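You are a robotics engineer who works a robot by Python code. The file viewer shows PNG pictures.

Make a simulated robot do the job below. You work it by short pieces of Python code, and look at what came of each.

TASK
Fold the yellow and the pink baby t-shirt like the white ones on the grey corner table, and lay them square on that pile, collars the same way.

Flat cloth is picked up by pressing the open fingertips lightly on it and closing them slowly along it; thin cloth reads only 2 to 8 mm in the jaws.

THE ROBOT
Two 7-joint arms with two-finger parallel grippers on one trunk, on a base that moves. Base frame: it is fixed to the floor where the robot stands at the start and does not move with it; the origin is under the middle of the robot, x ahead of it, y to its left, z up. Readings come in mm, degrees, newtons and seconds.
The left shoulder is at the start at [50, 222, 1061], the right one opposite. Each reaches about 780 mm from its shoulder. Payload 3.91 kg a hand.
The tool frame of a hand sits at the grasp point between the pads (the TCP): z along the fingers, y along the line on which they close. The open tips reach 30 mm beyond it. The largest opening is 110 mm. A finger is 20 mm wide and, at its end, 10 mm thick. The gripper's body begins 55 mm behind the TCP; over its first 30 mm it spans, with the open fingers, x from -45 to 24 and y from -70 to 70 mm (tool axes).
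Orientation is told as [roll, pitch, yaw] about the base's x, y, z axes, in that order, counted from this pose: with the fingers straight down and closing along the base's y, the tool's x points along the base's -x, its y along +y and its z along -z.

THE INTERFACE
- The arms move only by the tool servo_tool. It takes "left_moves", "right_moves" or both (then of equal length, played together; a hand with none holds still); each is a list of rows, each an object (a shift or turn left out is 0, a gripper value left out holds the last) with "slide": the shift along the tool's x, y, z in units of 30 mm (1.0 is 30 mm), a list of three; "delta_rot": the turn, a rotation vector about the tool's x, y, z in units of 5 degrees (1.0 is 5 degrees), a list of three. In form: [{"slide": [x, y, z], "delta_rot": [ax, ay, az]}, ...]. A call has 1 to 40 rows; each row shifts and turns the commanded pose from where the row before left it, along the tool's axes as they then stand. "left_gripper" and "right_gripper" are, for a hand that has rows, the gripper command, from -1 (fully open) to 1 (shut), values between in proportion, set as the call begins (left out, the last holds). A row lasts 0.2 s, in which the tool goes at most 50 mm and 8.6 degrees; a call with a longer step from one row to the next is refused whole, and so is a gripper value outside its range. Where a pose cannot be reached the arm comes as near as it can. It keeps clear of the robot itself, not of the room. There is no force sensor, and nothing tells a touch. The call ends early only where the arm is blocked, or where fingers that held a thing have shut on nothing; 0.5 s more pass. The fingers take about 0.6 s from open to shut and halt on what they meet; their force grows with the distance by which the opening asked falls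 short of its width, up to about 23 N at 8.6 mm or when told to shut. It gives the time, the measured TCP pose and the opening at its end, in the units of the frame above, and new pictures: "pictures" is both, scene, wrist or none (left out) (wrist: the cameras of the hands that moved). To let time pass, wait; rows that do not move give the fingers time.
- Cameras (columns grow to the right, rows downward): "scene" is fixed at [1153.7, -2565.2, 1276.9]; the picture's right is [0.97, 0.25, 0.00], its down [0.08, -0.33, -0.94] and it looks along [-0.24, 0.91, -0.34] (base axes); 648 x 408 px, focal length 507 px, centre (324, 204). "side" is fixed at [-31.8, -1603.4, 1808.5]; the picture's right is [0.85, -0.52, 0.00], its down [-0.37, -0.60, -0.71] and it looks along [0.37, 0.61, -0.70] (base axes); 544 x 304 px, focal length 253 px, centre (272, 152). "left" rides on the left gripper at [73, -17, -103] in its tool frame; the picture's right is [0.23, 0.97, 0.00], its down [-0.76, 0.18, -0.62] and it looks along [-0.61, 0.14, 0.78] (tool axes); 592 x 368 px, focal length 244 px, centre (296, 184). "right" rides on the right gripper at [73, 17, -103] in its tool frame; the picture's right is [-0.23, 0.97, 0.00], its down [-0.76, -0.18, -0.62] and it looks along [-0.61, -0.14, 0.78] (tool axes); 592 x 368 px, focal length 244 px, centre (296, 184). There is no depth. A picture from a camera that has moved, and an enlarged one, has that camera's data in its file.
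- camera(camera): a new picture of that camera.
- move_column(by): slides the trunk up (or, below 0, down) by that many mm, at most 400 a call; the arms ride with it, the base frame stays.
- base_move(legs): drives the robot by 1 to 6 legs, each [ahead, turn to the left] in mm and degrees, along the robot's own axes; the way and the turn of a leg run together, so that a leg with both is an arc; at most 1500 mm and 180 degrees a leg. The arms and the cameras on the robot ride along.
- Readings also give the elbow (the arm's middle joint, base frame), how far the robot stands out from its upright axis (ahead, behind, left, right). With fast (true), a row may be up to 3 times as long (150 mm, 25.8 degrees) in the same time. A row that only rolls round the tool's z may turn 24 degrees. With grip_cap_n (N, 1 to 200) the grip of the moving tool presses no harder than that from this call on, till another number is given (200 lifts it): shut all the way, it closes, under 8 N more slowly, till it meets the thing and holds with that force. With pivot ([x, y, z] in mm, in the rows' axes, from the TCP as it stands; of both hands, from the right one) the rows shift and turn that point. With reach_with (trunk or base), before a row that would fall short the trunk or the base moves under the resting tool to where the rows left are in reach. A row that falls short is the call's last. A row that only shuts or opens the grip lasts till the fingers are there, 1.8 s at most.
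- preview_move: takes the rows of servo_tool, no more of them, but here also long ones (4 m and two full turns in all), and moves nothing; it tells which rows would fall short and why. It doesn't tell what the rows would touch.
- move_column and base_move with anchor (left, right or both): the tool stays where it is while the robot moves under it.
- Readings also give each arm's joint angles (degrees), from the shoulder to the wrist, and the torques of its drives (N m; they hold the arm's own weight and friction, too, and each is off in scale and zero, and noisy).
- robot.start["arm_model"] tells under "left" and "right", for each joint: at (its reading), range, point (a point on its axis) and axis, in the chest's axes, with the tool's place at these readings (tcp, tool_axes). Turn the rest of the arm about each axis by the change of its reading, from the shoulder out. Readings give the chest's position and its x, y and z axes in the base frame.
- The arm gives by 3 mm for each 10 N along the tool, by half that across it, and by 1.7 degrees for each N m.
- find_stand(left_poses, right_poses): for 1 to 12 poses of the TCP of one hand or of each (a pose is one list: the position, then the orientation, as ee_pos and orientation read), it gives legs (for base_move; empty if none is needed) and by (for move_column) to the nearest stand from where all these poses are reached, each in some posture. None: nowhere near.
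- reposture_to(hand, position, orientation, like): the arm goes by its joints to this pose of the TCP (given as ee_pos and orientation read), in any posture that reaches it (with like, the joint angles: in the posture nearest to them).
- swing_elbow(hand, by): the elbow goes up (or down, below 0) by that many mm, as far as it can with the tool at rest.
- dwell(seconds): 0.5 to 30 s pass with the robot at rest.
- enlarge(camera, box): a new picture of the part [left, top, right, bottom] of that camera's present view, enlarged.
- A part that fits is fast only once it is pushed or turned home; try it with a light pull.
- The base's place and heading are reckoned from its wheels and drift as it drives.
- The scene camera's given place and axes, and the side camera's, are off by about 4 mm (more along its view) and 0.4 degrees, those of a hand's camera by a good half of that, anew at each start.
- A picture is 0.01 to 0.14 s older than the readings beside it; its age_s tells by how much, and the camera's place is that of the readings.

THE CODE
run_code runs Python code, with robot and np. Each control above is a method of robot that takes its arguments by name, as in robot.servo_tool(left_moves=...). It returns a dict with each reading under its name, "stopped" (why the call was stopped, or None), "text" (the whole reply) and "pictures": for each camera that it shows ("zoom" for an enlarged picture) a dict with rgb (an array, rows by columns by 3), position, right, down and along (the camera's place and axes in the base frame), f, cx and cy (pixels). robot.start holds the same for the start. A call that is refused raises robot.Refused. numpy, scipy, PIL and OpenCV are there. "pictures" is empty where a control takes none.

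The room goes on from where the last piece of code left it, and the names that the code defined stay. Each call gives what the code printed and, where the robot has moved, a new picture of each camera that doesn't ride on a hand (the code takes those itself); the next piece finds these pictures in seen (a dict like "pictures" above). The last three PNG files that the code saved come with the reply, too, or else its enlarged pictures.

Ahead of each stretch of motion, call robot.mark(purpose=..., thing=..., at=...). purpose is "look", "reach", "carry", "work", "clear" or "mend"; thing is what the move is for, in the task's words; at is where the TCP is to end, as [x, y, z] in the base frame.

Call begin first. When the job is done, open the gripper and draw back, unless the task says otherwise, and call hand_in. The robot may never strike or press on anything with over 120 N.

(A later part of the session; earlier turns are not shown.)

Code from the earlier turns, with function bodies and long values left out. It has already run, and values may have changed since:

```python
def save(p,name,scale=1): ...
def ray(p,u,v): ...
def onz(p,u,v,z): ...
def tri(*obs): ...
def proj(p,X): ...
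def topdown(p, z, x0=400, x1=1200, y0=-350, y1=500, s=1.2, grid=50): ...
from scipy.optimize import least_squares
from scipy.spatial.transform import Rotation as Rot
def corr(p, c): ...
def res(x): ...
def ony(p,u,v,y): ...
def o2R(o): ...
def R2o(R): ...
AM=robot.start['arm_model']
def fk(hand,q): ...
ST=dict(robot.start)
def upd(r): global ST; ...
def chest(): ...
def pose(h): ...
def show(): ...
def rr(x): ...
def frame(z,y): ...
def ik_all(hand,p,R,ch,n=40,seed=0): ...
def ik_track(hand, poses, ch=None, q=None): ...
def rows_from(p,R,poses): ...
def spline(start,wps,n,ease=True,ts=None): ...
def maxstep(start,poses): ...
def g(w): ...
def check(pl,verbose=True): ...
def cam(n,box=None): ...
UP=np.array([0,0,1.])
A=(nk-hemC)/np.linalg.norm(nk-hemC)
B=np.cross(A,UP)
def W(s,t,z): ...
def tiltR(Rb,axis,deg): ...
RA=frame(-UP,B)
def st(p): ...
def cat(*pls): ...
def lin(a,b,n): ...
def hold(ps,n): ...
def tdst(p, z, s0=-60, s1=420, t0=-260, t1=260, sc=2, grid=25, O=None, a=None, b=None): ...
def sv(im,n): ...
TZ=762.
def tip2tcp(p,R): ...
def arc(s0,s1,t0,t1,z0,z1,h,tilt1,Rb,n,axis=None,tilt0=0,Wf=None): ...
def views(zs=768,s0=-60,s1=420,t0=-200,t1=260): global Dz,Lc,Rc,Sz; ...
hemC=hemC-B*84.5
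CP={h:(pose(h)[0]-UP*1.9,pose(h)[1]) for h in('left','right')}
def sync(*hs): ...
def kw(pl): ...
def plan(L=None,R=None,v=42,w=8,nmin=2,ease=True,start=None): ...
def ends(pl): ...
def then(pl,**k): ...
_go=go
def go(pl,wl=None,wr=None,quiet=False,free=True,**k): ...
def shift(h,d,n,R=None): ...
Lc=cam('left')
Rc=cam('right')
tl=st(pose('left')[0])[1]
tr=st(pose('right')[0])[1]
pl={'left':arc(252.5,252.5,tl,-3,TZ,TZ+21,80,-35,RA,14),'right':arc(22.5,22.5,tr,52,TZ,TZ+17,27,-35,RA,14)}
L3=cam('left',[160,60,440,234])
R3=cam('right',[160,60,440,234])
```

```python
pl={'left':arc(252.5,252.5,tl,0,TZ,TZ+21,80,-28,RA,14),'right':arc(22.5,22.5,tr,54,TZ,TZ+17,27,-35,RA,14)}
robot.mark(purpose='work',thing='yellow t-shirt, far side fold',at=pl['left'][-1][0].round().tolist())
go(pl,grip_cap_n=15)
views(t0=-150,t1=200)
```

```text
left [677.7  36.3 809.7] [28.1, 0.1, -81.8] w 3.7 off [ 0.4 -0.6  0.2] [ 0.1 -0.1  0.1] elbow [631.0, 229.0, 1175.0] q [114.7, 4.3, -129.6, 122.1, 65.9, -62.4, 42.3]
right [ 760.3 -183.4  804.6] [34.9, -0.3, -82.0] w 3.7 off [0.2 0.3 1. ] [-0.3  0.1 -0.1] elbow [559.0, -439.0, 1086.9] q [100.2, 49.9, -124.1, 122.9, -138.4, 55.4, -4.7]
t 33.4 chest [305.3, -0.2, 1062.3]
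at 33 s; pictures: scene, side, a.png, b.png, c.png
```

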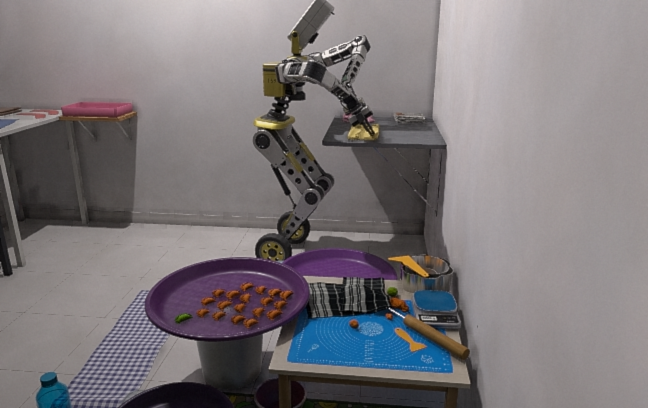

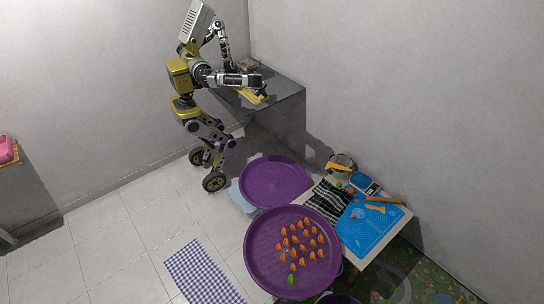

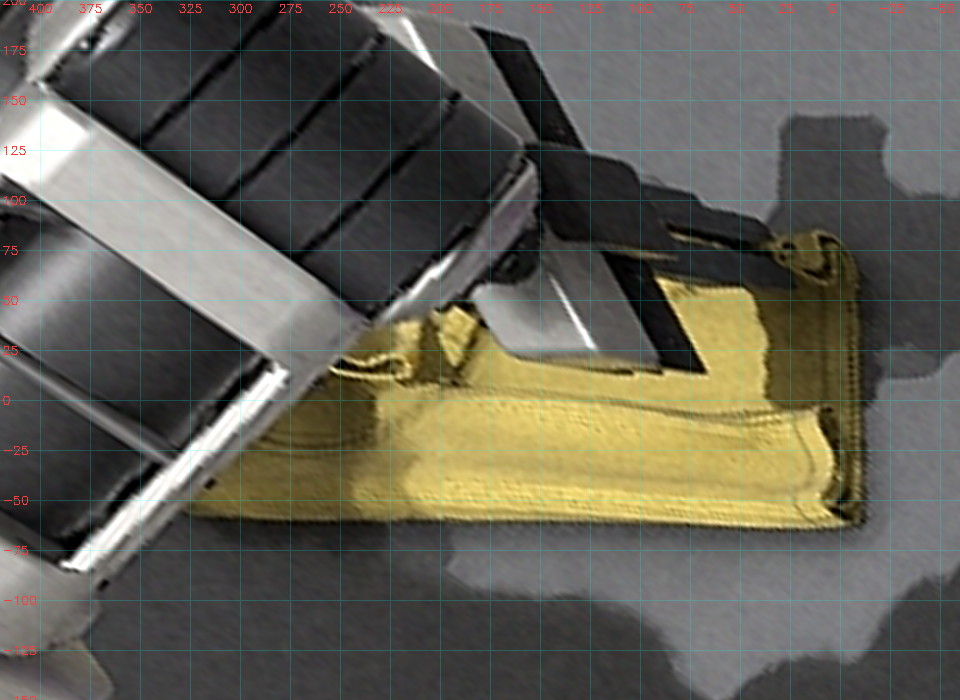

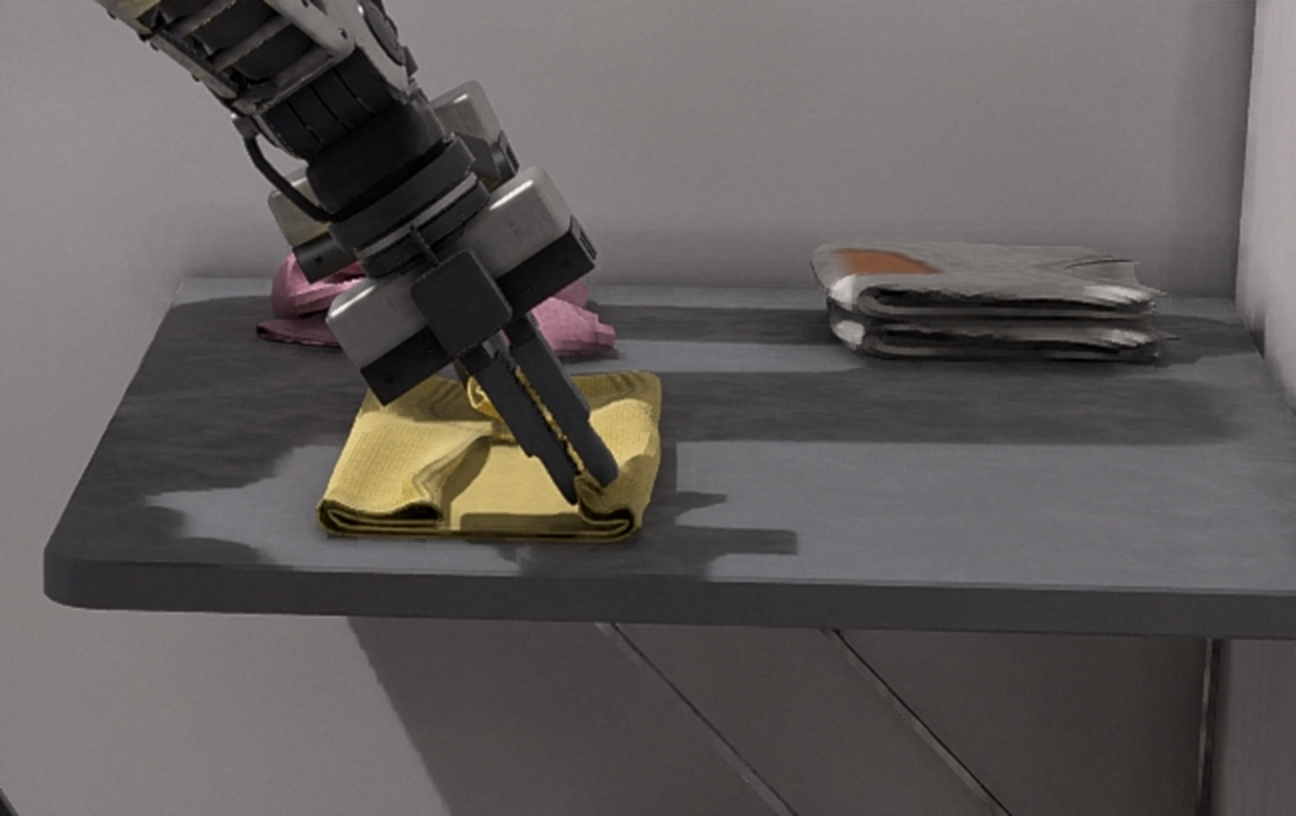

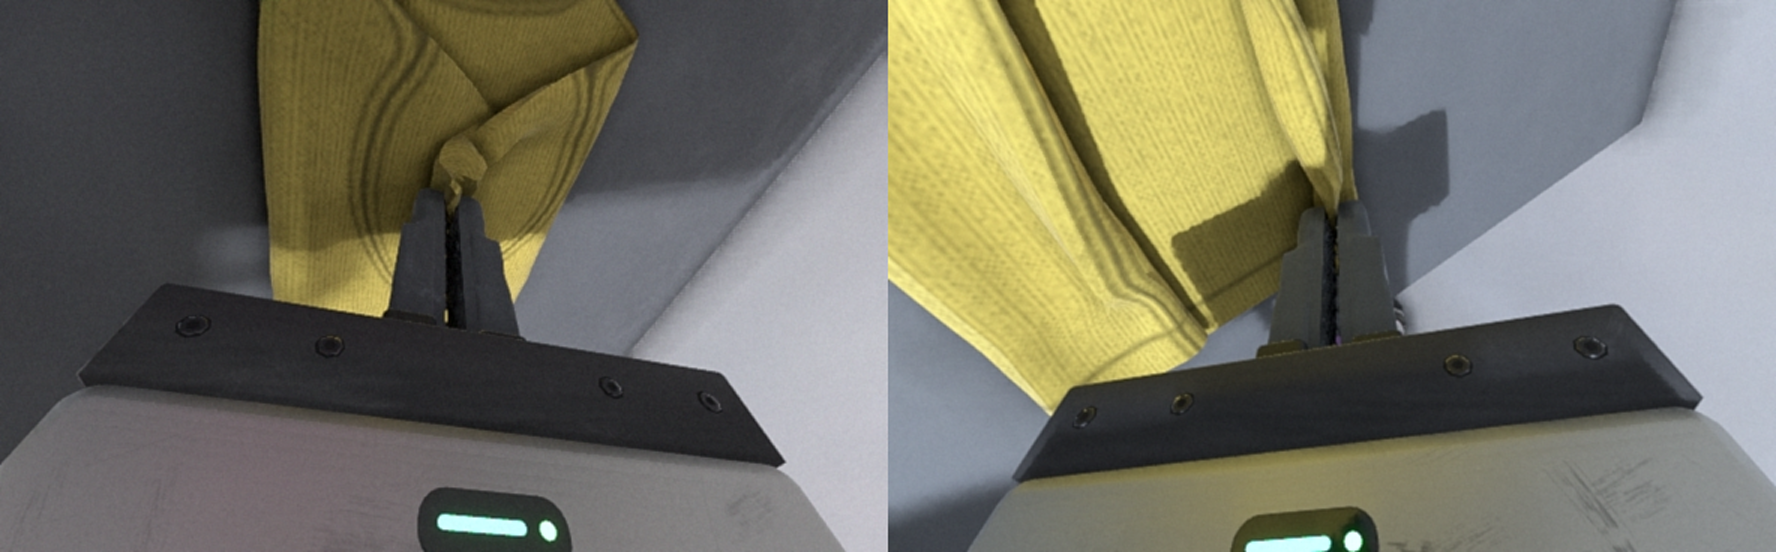

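```python
print('far',[st(onz(Lc,u/1.5,v/1.5,772)) for u,v in [(637,40),(575,170),(515,300)]],[st(onz(Rc,(u-888)/1.5,v/1.5,770)) for u,v in [(1339,3),(1350,100),(1356,190)]])
print('near',[st(onz(Lc,u/1.5,v/1.5,770)) for u,v in [(260,3),(260,150),(272,295)]],[st(onz(Rc,(u-888)/1.5,v/1.5,770)) for u,v in [(890,283),(970,345),(1050,412)]])
```

```text
far [array([323.9,  82. ]), array([265.9,  81.8]), array([173.1,  83.4])] [array([90.6, 83.1]), array([59.8, 80.4]), array([23.3, 74.7])]
near [array([308.7, -61.3]), array([270.4, -64. ]), array([208.3, -63.7])] [array([ 63.7, -67. ]), array([ 39.4, -66.9]), array([  3.9, -68. ])]
at 33 s; pictures: none, as the robot has not moved
```

```python
robot.mark(purpose='clear',thing='yellow t-shirt',at=W(230,-50,870).round().tolist())
pL,RL=CP['left'];pR,RR=CP['right']
pl={'left':[(pL+UP*2,RL),(pL+UP*8-B*6,RL)],'right':[(pR+UP*2-B*2,RR),(pR+UP*8-B*8,RR)]}
pl=then(pl,L=[(pL+UP*25-B*25,RL),(W(235,-55,875),tiltR(tiltR(RA,UP,15),A,-12))],R=[(pR+UP*25-B*22,RR),(W(10,30,875),tiltR(tiltR(RA,UP,-15),A,-12))],v=25)
check(pl)
go(pl,wl=42,wr=42,grip_cap_n=200)
views(t0=-150,t1=200)
```

```text
rows 7 every row is in reach
left end q [ 118.   11. -115.  121.   94.  -65.   37.] elbow [ 619.  263. 1195.] max elbow y 263.0 min elbow z 1177.0 err 0.0
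right end q [ 110.   48. -116.  112.  -91.   69.  -21.] elbow [ 556. -433. 1128.] max elbow y -433.0 min elbow z 1088.0 err 0.0
left [639.3  14.3 875.5] [11.6, -3.2, -67.5] w 41.6 off [0.1 0.5 0.5] [-0.1 -0.  -0.3] elbow [618.0, 263.0, 1198.0] q [118.9, 11.4, -115.4, 120.8, 94.5, -64.5, 37.2]
right [ 755.6 -196.9  874.5] [11.3, 3.3, -96.3] w 41.6 off [ 0.5  0.1 -0.5] [0.2 0.3 0.3] elbow [556.0, -431.0, 1135.0] q [112.5, 47.8, -118.3, 111.6, -89.5, 66.9, -21.5]
t 35.2 chest [305.4, -0.2, 1062.1]
at 35 s; pictures: scene, side, a.png, b.png, c.png
```

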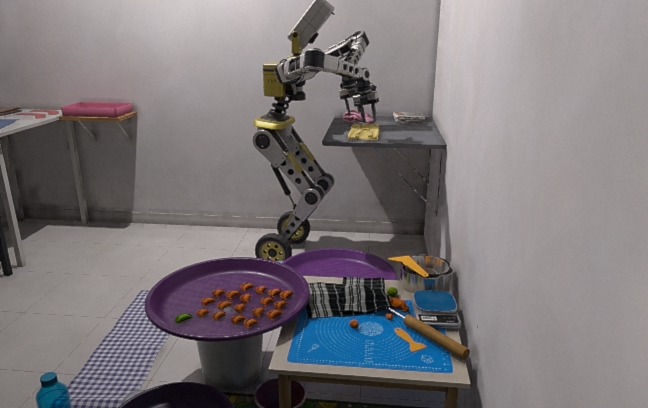

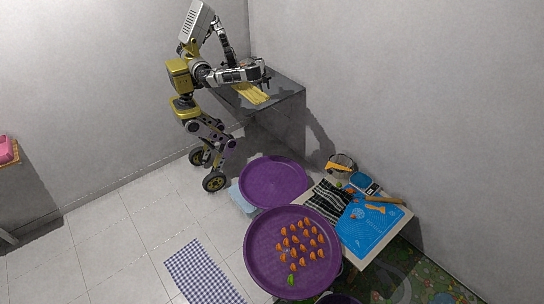

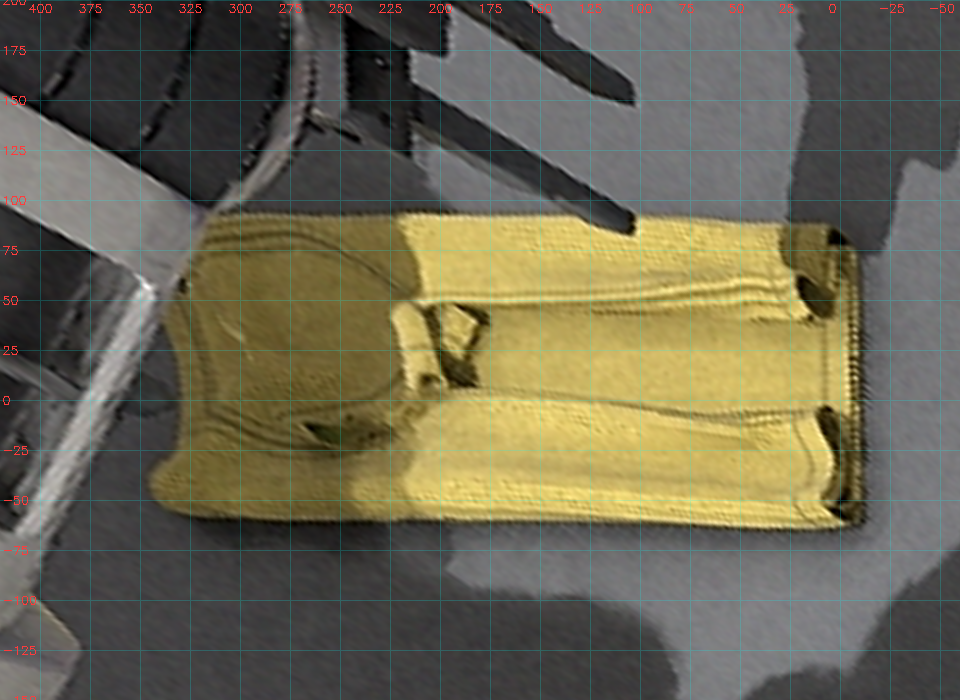

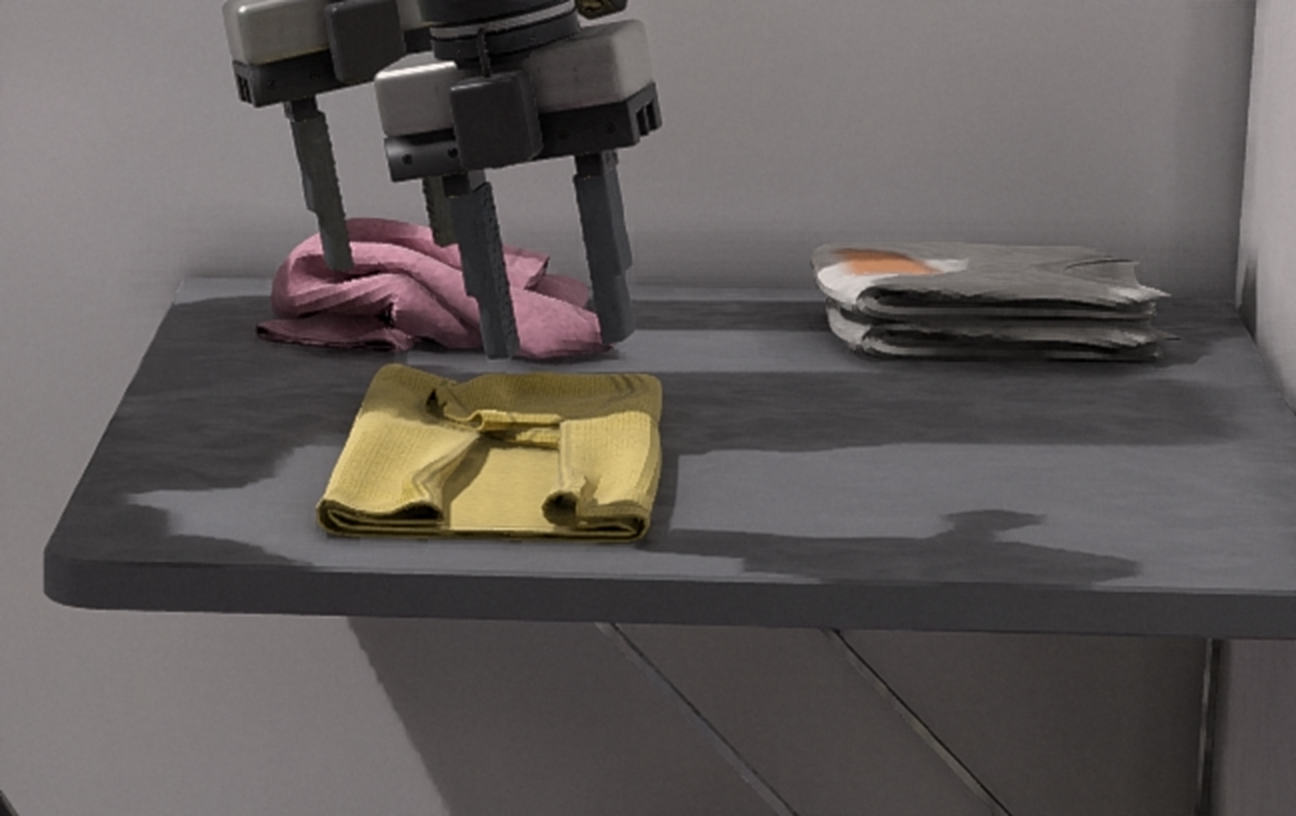

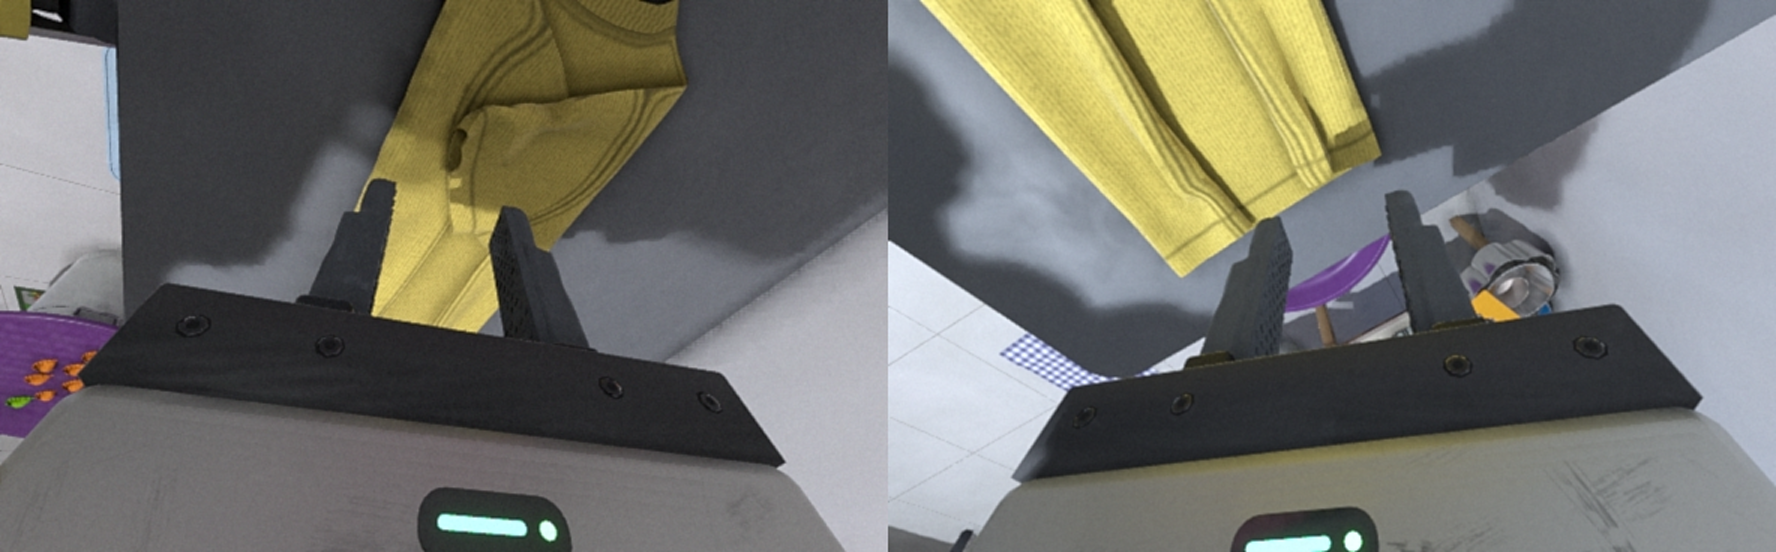

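```python
sv(tdst(Rc,772,-50,150,-120,130,3),'a.png');sv(tdst(Lc,772,150,400,-120,130,3),'b.png')
RLn=frame(-UP,A)      # camera toward the robot
RRf=frame(-UP,-A)     # camera away from the robot
print(RLn[:,0],RRf[:,0])
def hemR(Rb,splay,tilt): return tiltR(tiltR(Rb,A,splay),B,tilt)
print(hemR(RLn,-6,0)[:,2]@B,hemR(RLn,0,10)[:,2]@A)
GL=hemR(RLn,-6,4);GR=hemR(RRf,6,4)
pl=plan(L=[(W(120,-75,885),tiltR(RLn,UP,-30)),(tip2tcp(W(9,-43,800),GL),GL)],R=[(W(5,70,880),tiltR(RRf,UP,25)),(tip2tcp(W(9,58,800),GR),GR)],v=35)
check(pl)
def arc2(s0,s1,t0,t1,z0,z1,h,Rb,splay,tilt0,tilt1,n):
    out=[]
    for i in range(1,n+1):
        u=i/n;u=.6*u+.4*(3*u*u-2*u**3);th=np.pi*u;c=(1-np.cos(th))/2
        R=hemR(Rb,splay,tilt0+(tilt1-tilt0)*u)
        out.append((tip2tcp(W(s0+(s1-s0)*c,t0+(t1-t0)*c,z0+(z1-z0)*c+h*np.sin(th)),R),R))
    return out
f={'left':arc2(25,305,-43,-40,TZ+3,TZ+28,95,RLn,-6,4,-15,18),'right':arc2(25,305,58,61,TZ+3,TZ+28,95,RRf,6,4,-15,18)}
full=cat(pl,f);check(full)
```

```text
[-0.98998898 -0.14114471  0.        ] [ 0.98998898  0.14114471 -0.        ]
0.10452846326765347 0.1736481776669303
rows 14 left hand would fall short: row 13, 14 (row 13: joint 2 at its end (1 is at the shoulder); short by 14.0 mm and 3.0 degrees; no clear posture reaches the last pose from here; it does with the tool turned by [-9.0, -12.0, -2.0] degrees about the base axes; with reach_with the robot looks for a place from which the rows are in reach)
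left end q [ 82. -23. -90.  63.  76. -90.  94.] elbow [ 619.   87. 1025.] max elbow y 255.0 min elbow z 1025.0 err 20.7
right end q [ 104.   36. -120.   86.  -69.   72.   34.] elbow [ 601. -383. 1114.] max elbow y -383.0 min elbow z 1114.0 err 0.0
rows 32 left hand would fall short: row 13, 14 (row 13: joint 2 at its end (1 is at the shoulder); short by 14.0 mm and 3.0 degrees; another posture of the arm reaches the last pose; with reach_with the robot looks for a place from which the rows are in reach)
left end q [ 68.  46. -80. 131.  67. -80.  93.] elbow [562. 421. 981.] max elbow y 421.0 min elbow z 981.0 err 20.7
right end q [  91.  -23. -109.   44.  -78.   93.   58.] elbow [ 622.  -89. 1059.] max elbow y -89.0 min elbow z 1059.0 err 0.0
at 35 s; pictures: scene, side, a.png, b.png
```

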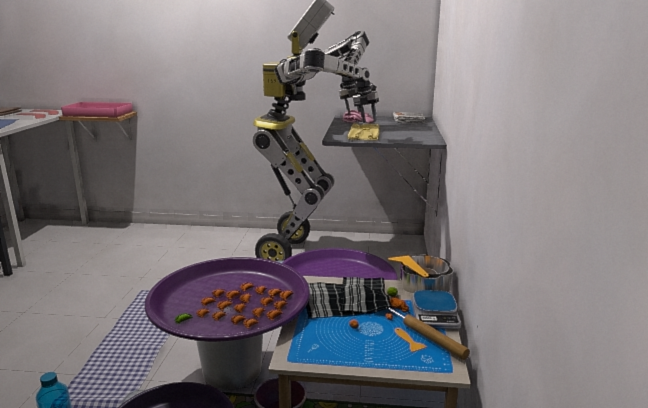

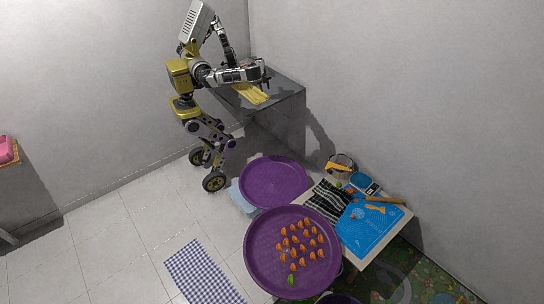

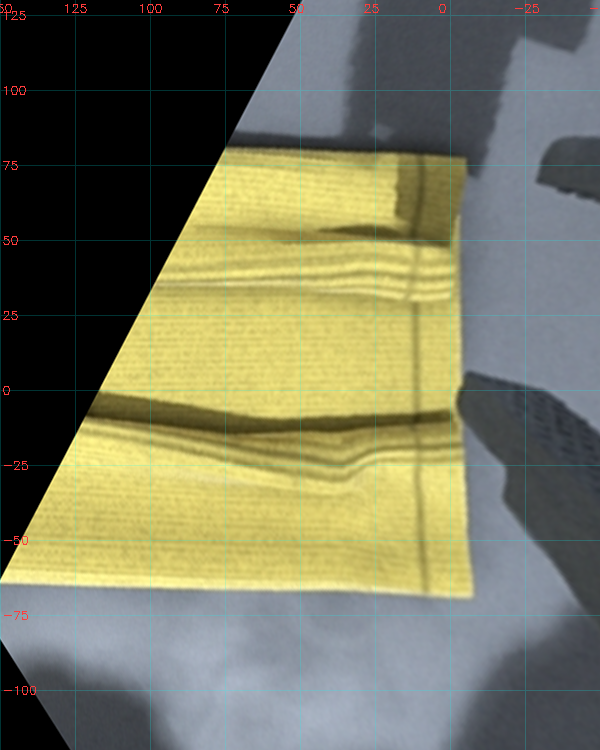

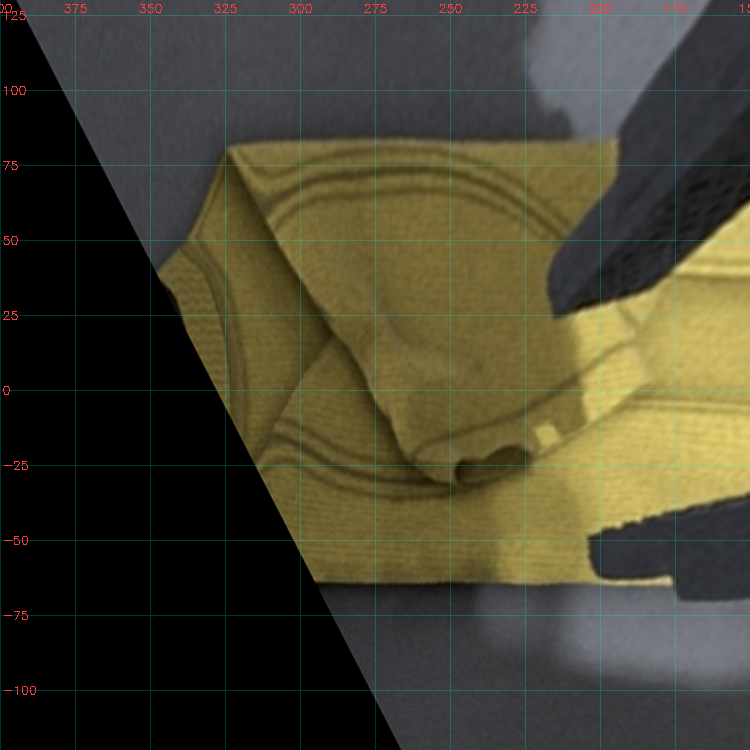

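```python
def chest_at(x,y,hd,z=1062): return np.array([x,y,z],float),Rot.from_euler('z',hd,degrees=True).as_matrix()
def fold_path(t0,t1,Rb,splay,send,n=18,tl1=-15):
    wps=[(W(25,t0,TZ+3),4),(W(40,t0,TZ+60),2),(W(85,t0,TZ+135),-3),(W(150,t1,TZ+140),-8),(W(send-35,t1,TZ+90),-12),(W(send,t1,TZ+28),tl1)]
    ps=[(tip2tcp(p,hemR(Rb,splay,tl)),hemR(Rb,splay,tl)) for p,tl in wps]
    return spline(ps[0],ps[1:],n)
for hd in (-5,-7,-9,-11):
  for z in (1062,):
    ch=chest_at(297,0,hd,z)
    PL=spline(CP['left'],[(W(120,-75,885),tiltR(RLn,UP,-30)),(tip2tcp(W(9,-43,765),GL),GL)],8)+fold_path(-43,-40,RLn,-6,245)
    PR=spline(CP['right'],[(W(5,70,880),tiltR(RRf,UP,25)),(tip2tcp(W(9,58,765),GR),GR)],8)+fold_path(58,61,RRf,6,245)
    oL=ik_track('left',PL,ch);oR=ik_track('right',PR,ch)
    print(hd,z,'L err',max(o[2] for o in oL).round(1),'minq2',min(o[0][1] for o in oL).round(),'elb',oL[7][1].round(),oL[-1][1].round(),'R err',max(o[2] for o in oR).round(1),'minq2',min(o[0][1] for o in oR).round(),'minq4',min(o[0][3] for o in oR).round(),oR[-1][1].round())
```

```text
-5 1062 L err 2.2 minq2 -23.0 elb [ 613.   60. 1003.] [608. 365. 968.] R err 0.0 minq2 -22.0 minq4 48.0 [ 607. -125. 1087.]
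-7 1062 L err 0.0 minq2 -23.0 elb [ 622.   49. 1058.] [ 636.  356. 1078.] R err 0.0 minq2 -23.0 minq4 44.0 [ 601. -127. 1067.]
-9 1062 L err 0.0 minq2 -23.0 elb [ 623.   39. 1089.] [ 643.  331. 1139.] R err 3.6 minq2 -23.0 minq4 43.0 [ 593. -135. 1023.]
-11 1062 L err 0.0 minq2 -22.0 elb [ 625.   32. 1105.] [ 647.  312. 1169.] R err 11.7 minq2 -23.0 minq4 44.0 [ 588. -146. 1022.]
at 35 s; pictures: none, as the robot has not moved
```

```python
robot.mark(purpose='reach',thing='yellow t-shirt, hem corners',at=W(9,-43,794).round().tolist())
upd(robot.base_move(legs=[[-8,-8]]));sync();show()
Lc=cam('left');Rc=cam('right')
sv(tdst(Rc,772,-50,150,-120,130,3),'a.png');sv(tdst(Lc,772,100,400,-120,130,3),'b.png')
```

```text
stopped None
clock 36.3
left_ee_pos [630.8, -31.4, 875.0]
left_orientation [11.7, -3.2, -75.4]
left_width 41.6
left_joint angles [118.9, 11.3, -115.4, 120.7, 94.3, -64.5, 37.2]
left_elbow [643.0, 218.0, 1197.0]
right_ee_pos [716.3, -256.2, 874.3]
right_orientation [11.5, 3.3, -104.1]
right_width 41.6
right_joint angles [112.5, 47.9, -118.3, 111.9, -89.8, 66.8, -21.3]
right_elbow [486.0, -461.0, 1135.0]
robot x, y, heading [296.6, 1.0, -7.8]
chest position [297.7, 0.2, 1062.1]
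at 36 s; pictures: scene, side, a.png, b.png
```

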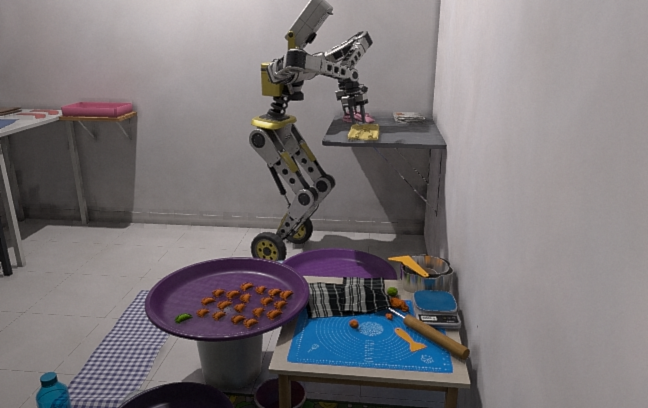

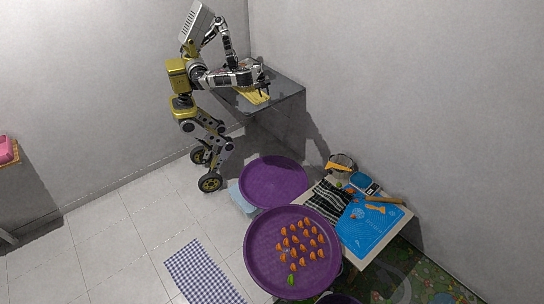

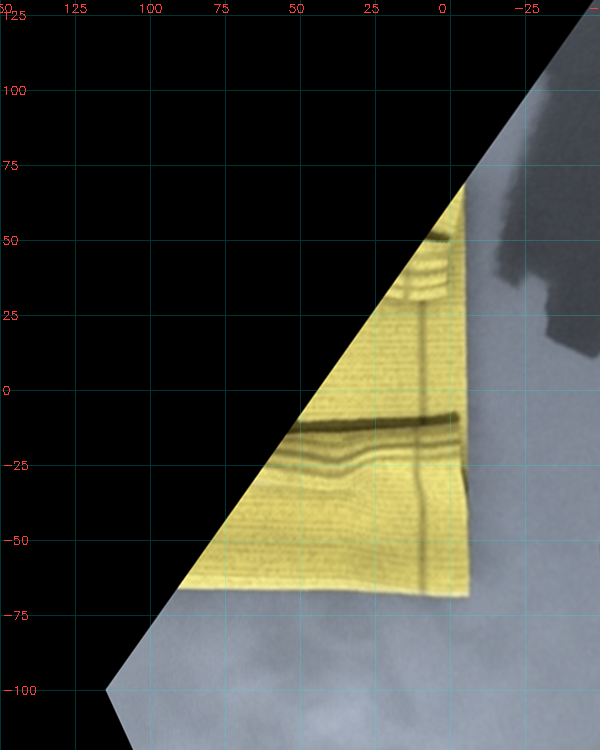

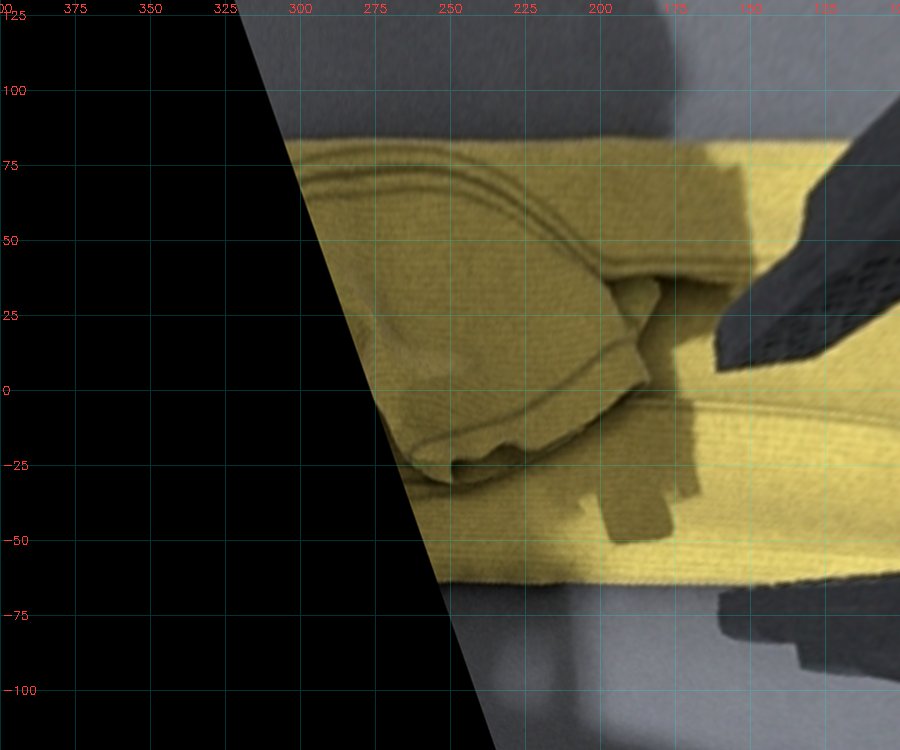

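```python
GL=hemR(RLn,-6,4);GR=hemR(RRf,6,4)
pl=plan(L=[(W(100,-70,880),tiltR(RLn,UP,-28)),(tip2tcp(W(12,-42,797),GL),GL)],R=[(W(-20,65,875),tiltR(RRf,UP,25)),(tip2tcp(W(12,58,797),GR),GR)],v=35)
check(pl)
def wp(s,t,z,Rb,splay,tl): R=hemR(Rb,splay,tl);return (tip2tcp(W(s,t,z),R),R)
p2=then(pl,L=[wp(12,-42,762,RLn,-6,4)],R=[wp(12,58,762,RRf,6,4)])
p2=then(p2,L=[wp(35,-42,TZ+90,RLn,-6,2),wp(55,-42,TZ+165,RLn,-6,0),wp(110,-41,TZ+155,RLn,-6,-6),wp(190,-40,TZ+95,RLn,-6,-12),wp(225,-40,TZ+28,RLn,-6,-15)],
          R=[wp(35,58,TZ+90,RRf,6,2),wp(55,58,TZ+165,RRf,6,0),wp(110,59,TZ+155,RRf,6,-6),wp(190,60,TZ+95,RRf,6,-12),wp(225,60,TZ+28,RRf,6,-15)])
check(p2)
```

```text
rows 16 every row is in reach
left end q [ 102.  -23. -116.   61.  110.  -74.   95.] elbow [ 620.   46. 1109.] max elbow y 213.0 min elbow z 1109.0 err 0.0
right end q [ 100.   22. -117.   73.  -67.   74.   28.] elbow [ 581. -359. 1104.] max elbow y -359.0 min elbow z 1104.0 err 0.0
rows 31 every row is in reach
left end q [ 104.   32. -118.  127.   75.  -55.  115.] elbow [ 650.  322. 1116.] max elbow y 322.0 min elbow z 1077.0 err 0.0
right end q [  98.  -22. -121.   49.  -67.   86.   50.] elbow [ 601. -138. 1088.] max elbow y -138.0 min elbow z 1085.0 err 0.0
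at 36 s; pictures: scene, side
```

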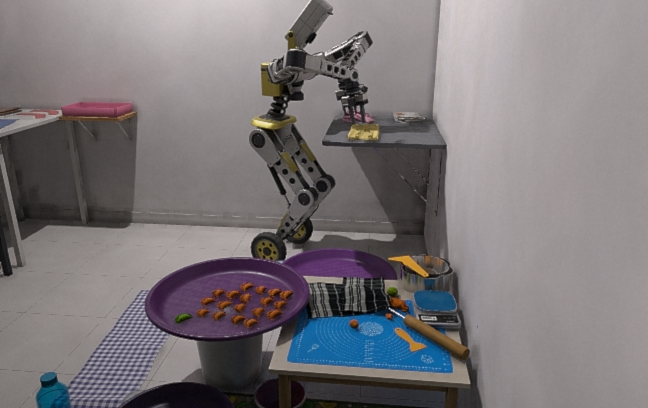

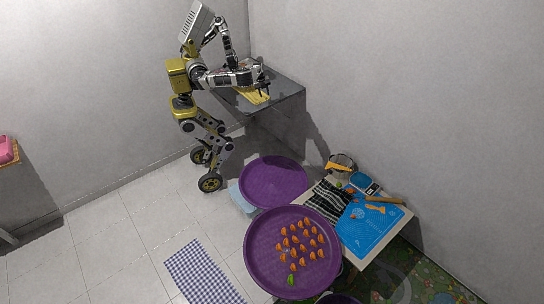

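```python
def body_pts(hand,q,ch=None):
    ch=ch or chest();P,R,pts=fk(hand,q);out=[]
    def seg(a,b,r0,r1,n=8):
        for u in np.linspace(0,1,n): out.append(np.r_[a+(b-a)*u,r0+(r1-r0)*u])
    seg(pts[1],pts[3],60,60);seg(pts[3],pts[5],50,42);seg(pts[5],P-R[:,2]*105,42,36,4)
    for y in(-55,-28,0,28,55):
        for z in(-68,-95): out.append(np.r_[P+R@np.array([0,y,z]),24])
    for z in(-65,-90): out.append(np.r_[P+R@np.array([-30,0,z]),17])
    out.append(np.r_[P+R@np.array([73,-17 if hand=='left' else 17,-103]),20])
    seg(P-R[:,2]*50,P+R[:,2]*20,14,10,4)
    o=np.array(out);o[:,:3]=o[:,:3]@ch[1].T+ch[0];return o
UT=np.array([np.cos(np.radians(8.3)),np.sin(np.radians(8.3)),0]);VT=np.cross(UP,UT);TC=np.array([451.4,428.1,0])
def walls(o):
    d=o[:,:3]-TC
    return (-(d@VT)-o[:,3]).min(),(577-(d@UT)-o[:,3]).min()
def clear(pl,ch=None,qs={}):
    n=len(next(iter(pl.values())));Q={}
    for h in('left','right'):
        Q[h]=[o[0] for o in ik_track(h,pl[h],ch,qs.get(h))] if h in pl else [np.array(ST[h+'_joint angles'])]*n
    gaps=[];wl=[];tb=[]
    for a,b in zip(Q['left'],Q['right']):
        x=body_pts('left',a,ch);y=body_pts('right',b,ch)
        gaps.append((np.linalg.norm(x[:,None,:3]-y[None,:,:3],axis=2)-x[:,None,3]-y[None,:,3]).min())
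        wl.append(np.minimum(walls(x),walls(y)));z=np.vstack([x[:-4],y[:-4]]);tb.append((z[:,2]-z[:,3]).min()-TZ)
    print('arm gap',np.round(min(gaps)),'at',int(np.argmin(gaps)),'left/far wall',np.min(wl,0).round(),'table',np.round(min(tb)))
    return gaps
print(np.round(clear(p2)))
```

```text
arm gap -12.0 at 22 left/far wall [ 73. 229.] table 69.0
[134. 124. 112. 100.  89.  79.  71.  64.  58.  54.  51.  36.  21.   7.
  -3. -11.  -9.  -7.  -7.  -8.  -9. -11. -12.  -7.   3.  10.  15.  19.
  21.  22.  21.]
at 36 s; pictures: none, as the robot has not moved
```

```python
def mk(sl,sr,send=225):
    pl=plan(L=[(W(100,-75,880),tiltR(tiltR(RLn,UP,-28),A,sl)),wp(12,-42,797,RLn,sl,4)],R=[(W(-20,70,880),tiltR(tiltR(RRf,UP,25),A,sr)),wp(12,58,797,RRf,sr,4)],v=35)
    p2=then(pl,L=[wp(12,-42,762,RLn,sl,4)],R=[wp(12,58,762,RRf,sr,4)])
    p2=then(p2,L=[wp(35,-42,TZ+90,RLn,sl,0),wp(55,-42,TZ+165,RLn,sl,-3),wp(110,-41,TZ+155,RLn,sl,-8),wp(190,-40,TZ+95,RLn,sl,-14),wp(send,-40,TZ+28,RLn,sl,-20)],
          R=[wp(35,58,TZ+90,RRf,sr,2),wp(55,58,TZ+165,RRf,sr,0),wp(110,59,TZ+155,RRf,sr,-6),wp(190,60,TZ+95,RRf,sr-3,-10),wp(send,60,TZ+28,RRf,sr-5,-13)])
    return pl,p2
for sl,sr in((-10,8),(-12,12),(-15,8)):
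    pl,p2=mk(sl,sr);print(sl,sr);clear(p2);check(p2)
```

```text
-10 8
arm gap -0.0 at 14 left/far wall [ 54. 217.] table 68.0
rows 30 every row is in reach
left end q [ 100.   37. -116.  131.   63.  -56.  121.] elbow [ 645.  341. 1096.] max elbow y 341.0 min elbow z 1075.0 err 0.0
right end q [ 100.  -19. -121.   56.  -67.   80.   53.] elbow [ 603. -152. 1101.] max elbow y -152.0 min elbow z 1084.0 err 0.0
-12 12
arm gap 0.0 at 14 left/far wall [ 55. 210.] table 68.0
rows 30 every row is in reach
left end q [  98.   36. -115.  133.   59.  -59.  124.] elbow [ 646.  340. 1089.] max elbow y 340.0 min elbow z 1072.0 err 0.0
right end q [  98.  -21. -121.   49.  -64.   85.   48.] elbow [ 602. -142. 1090.] max elbow y -142.0 min elbow z 1077.0 err 0.0
-15 8
arm gap 9.0 at 14 left/far wall [ 57. 217.] table 67.0
rows 30 every row is in reach
left end q [  95.   36. -113.  134.   55.  -63.  127.] elbow [ 648.  338. 1078.] max elbow y 338.0 min elbow z 1068.0 err 0.0
right end q [ 100.  -19. -121.   56.  -67.   80.   53.] elbow [ 603. -152. 1101.] max elbow y -152.0 min elbow z 1084.0 err 0.0
at 36 s; pictures: scene, side
```

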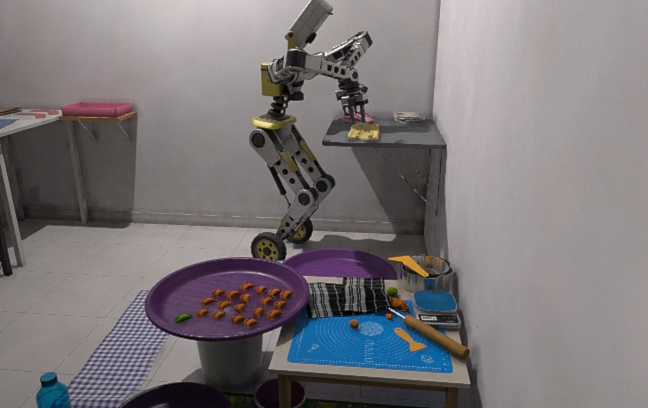

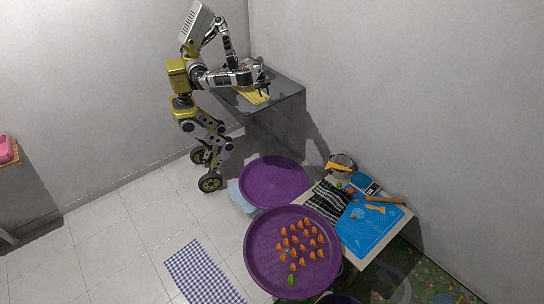

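```python
def swing_q(hand,dz,q=None,ch=None):
    ch=ch or chest();q=np.array(ST[hand+'_joint angles'] if q is None else q,float);P0,Rq,pts=fk(hand,q);lo,hi=np.array(AM[hand]['range']).T;z0=pts[3][2]
    for d in np.linspace(0,dz,6)[1:]:
        q0=q.copy()
        def f(x):
            P,Q,p=fk(hand,x);return np.r_[P-P0,200*Rot.from_matrix(Q@Rq.T).as_rotvec(),.3*(p[3][2]-z0-d),.01*(x-q0)]
        q=least_squares(f,np.clip(q,lo+.1,hi-.1),bounds=(lo,hi)).x
    return q
for dz in (0,40,80):
    q=swing_q('right',dz) if dz else None
    for sl,sr in((-10,8),):
        pl,p2=mk(sl,sr);print(dz,sl,sr,None if q is None else q.round());gp=clear(p2,qs={'right':q});print(np.round(gp[10:]))
        o=ik_track('right',p2['right'],None,q);print(max(x[2] for x in o),o[14][1].round(),o[-1][1].round())
```

```text
0 -10 8 None
arm gap -0.0 at 14 left/far wall [ 54. 217.] table 68.0
[52. 35. 20.  8. -0.  2.  5.  6.  7.  7.  6.  5. 12. 23. 32. 34. 32. 31.
 30. 29.]
0.0016734159996645362 [ 585. -352. 1103.] [ 603. -152. 1101.]
40 -10 8 [ 123.   43. -132.  112.  -84.   58.  -22.]
arm gap 0.0 at 21 left/far wall [ 54. 217.] table 68.0
[51. 35. 22. 11.  4.  7. 10. 10.  9.  8.  4.  0.  6. 17. 26. 33. 32. 31.
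 30. 29.]
0.0018310707694002525 [ 587. -334. 1131.] [ 594. -135. 1122.]
80 -10 8 [ 131.   35. -144.  112.  -76.   48.  -24.]
arm gap -5.0 at 21 left/far wall [ 54. 217.] table 68.0
[48. 34. 22. 14.  8. 11. 14. 13. 12.  9.  2. -5. -1. 11. 20. 27. 32. 31.
 30. 29.]
0.005732049197416521 [ 588. -312. 1154.] [ 594. -134. 1123.]
at 36 s; pictures: none, as the robot has not moved
```

```python
sl,sr=-11,8
pl,p2=mk(sl,sr)
go(pl,wl=46,wr=46)
views(t0=-150,t1=200)
```

```text
left [ 677.1 -208.5  826.3] [4.1, -11.1, 7.4] w 45.5 off [-1.1 -0.5 -0.1] [ 0.  -0.1  0.1] elbow [624.0, 49.0, 1096.0] q [98.6, -22.0, -111.1, 64.7, 97.7, -77.7, 100.8]
right [ 787.2 -192.7  826.7] [-4.0, -7.9, -171.5] w 45.5 off [ 0.2 -0.2  0.1] [-0.  -0.1 -0.2] elbow [585.0, -353.0, 1101.0] q [99.5, 20.6, -116.8, 70.6, -65.6, 76.6, 26.9]
t 39.8 chest [297.6, -0.0, 1062.6]
at 40 s; pictures: scene, side, a.png, b.png, c.png
```

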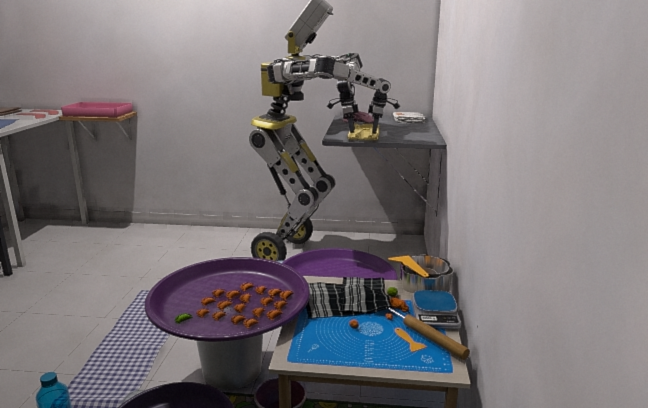

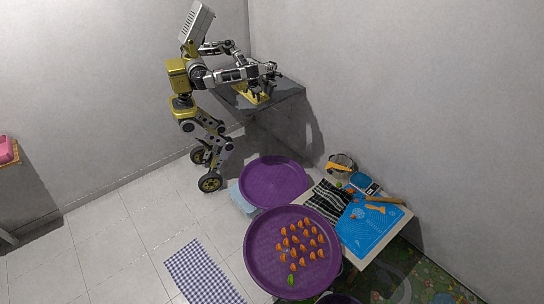

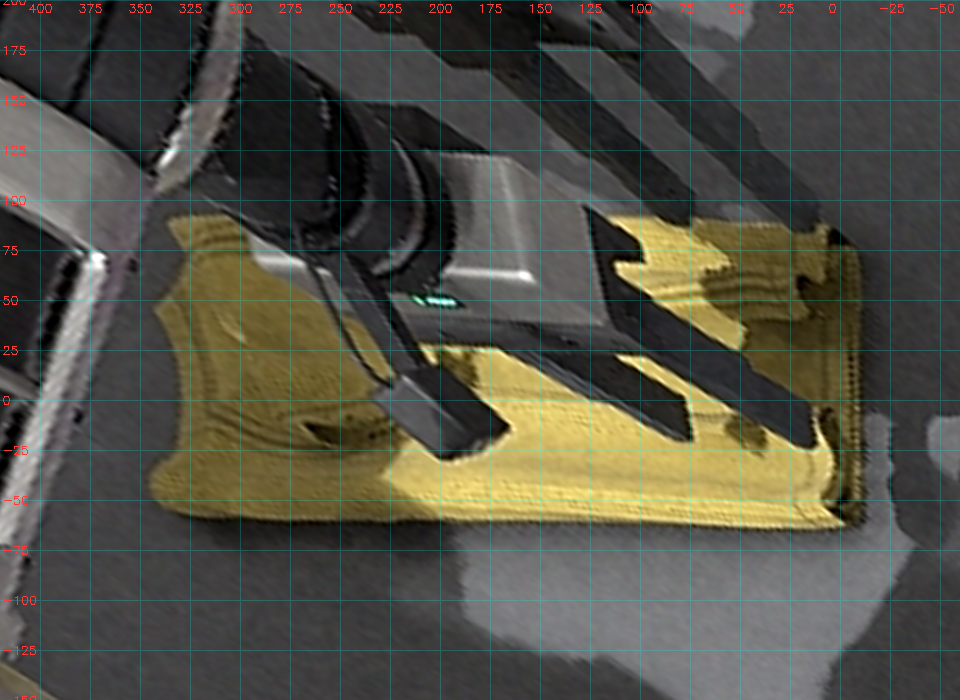

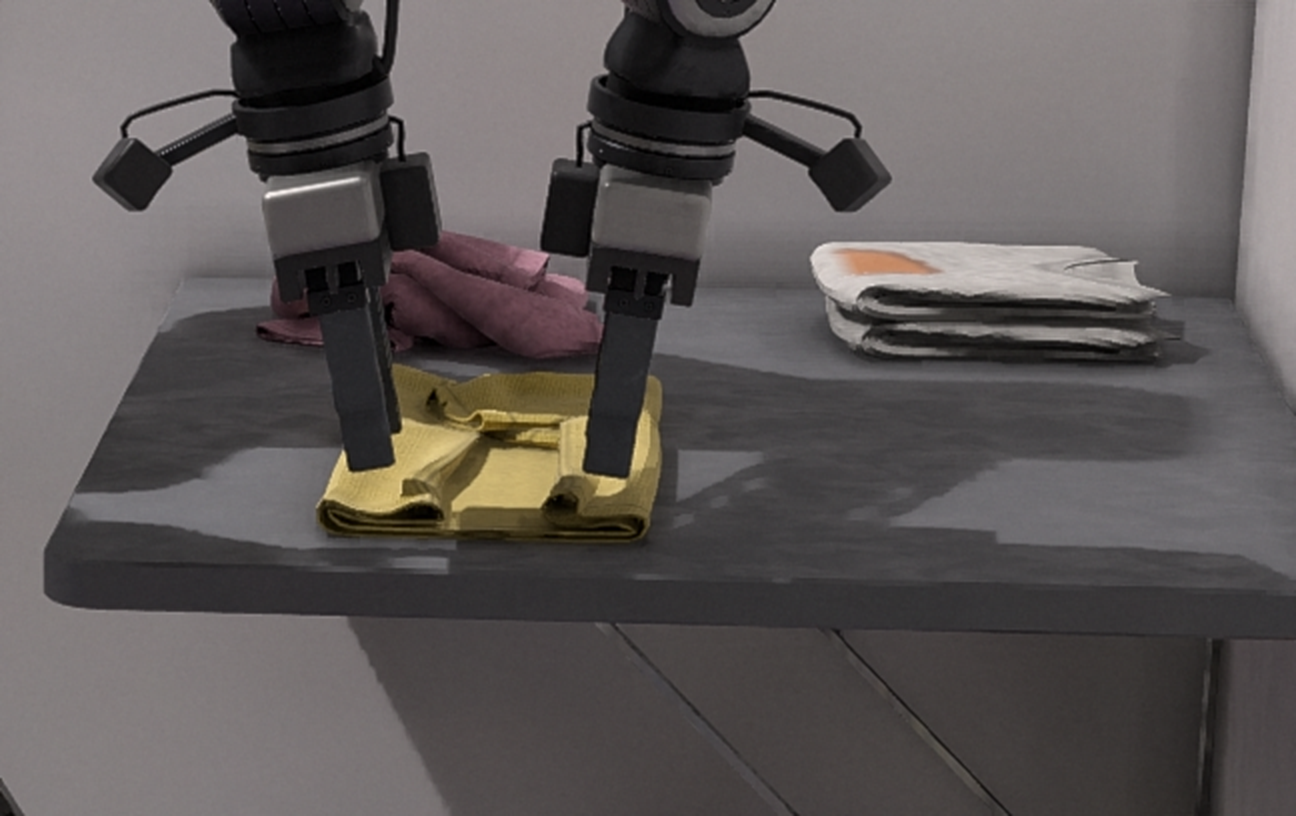

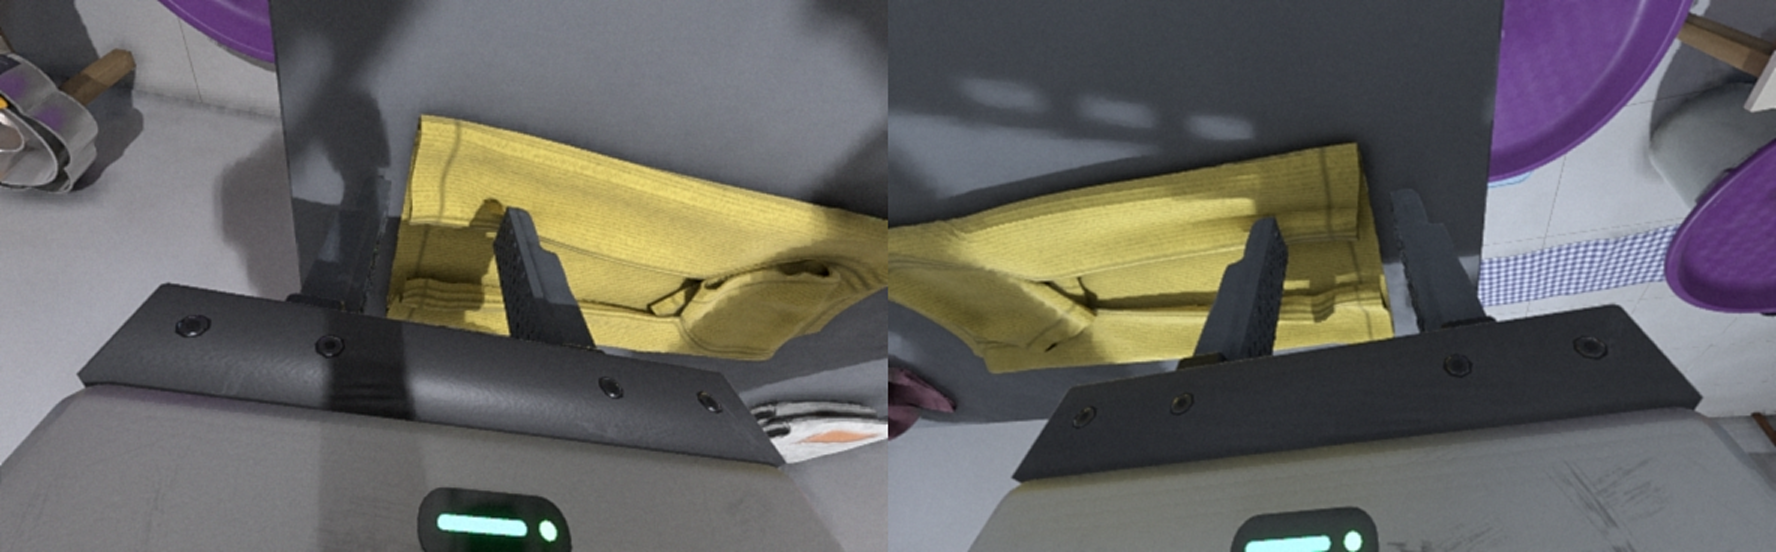

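```python
sl,sr=-10,6
pl=plan(L=[wp(12,-42,772,RLn,sl,4)],R=[wp(12,58,772,RRf,sr,4)],v=14)
pl=then(pl,L=[wp(12,-42,762.3,RLn,sl,4)],R=[wp(12,58,762,RRf,sr,4)],v=5,ease=False)
check(pl,False)
go(pl,free=False)
L3=cam('left',[160,60,440,234]);R3=cam('right',[160,60,440,234]);sv(np.hstack([L3['rgb'],R3['rgb']]),'a.png')
save(cam('scene',[335,115,395,150]),'b.png',2)
```

```text
rows 4 every row is in reach
left [ 679.3 -207.3  793.5] [3.9, -10.0, 7.4] w 45.5 off [0.6 0.7 1.7] [-0.2 -0.  -0. ] elbow [626.9, 50.0, 1066.0] q [92.6, -21.8, -111.2, 62.4, 93.2, -77.0, 99.9]
right [ 785.6 -192.7  793.6] [-4.1, -6.0, -171.4] w 45.8 off [-0.4 -0.   1.8] [0.1 0.  0.1] elbow [586.0, -354.0, 1088.0] q [97.4, 20.7, -119.4, 71.8, -67.0, 70.6, 27.3]
t 40.9 chest [297.1, 0.3, 1061.4]
at 41 s; pictures: scene, side, a.png, b.png
```

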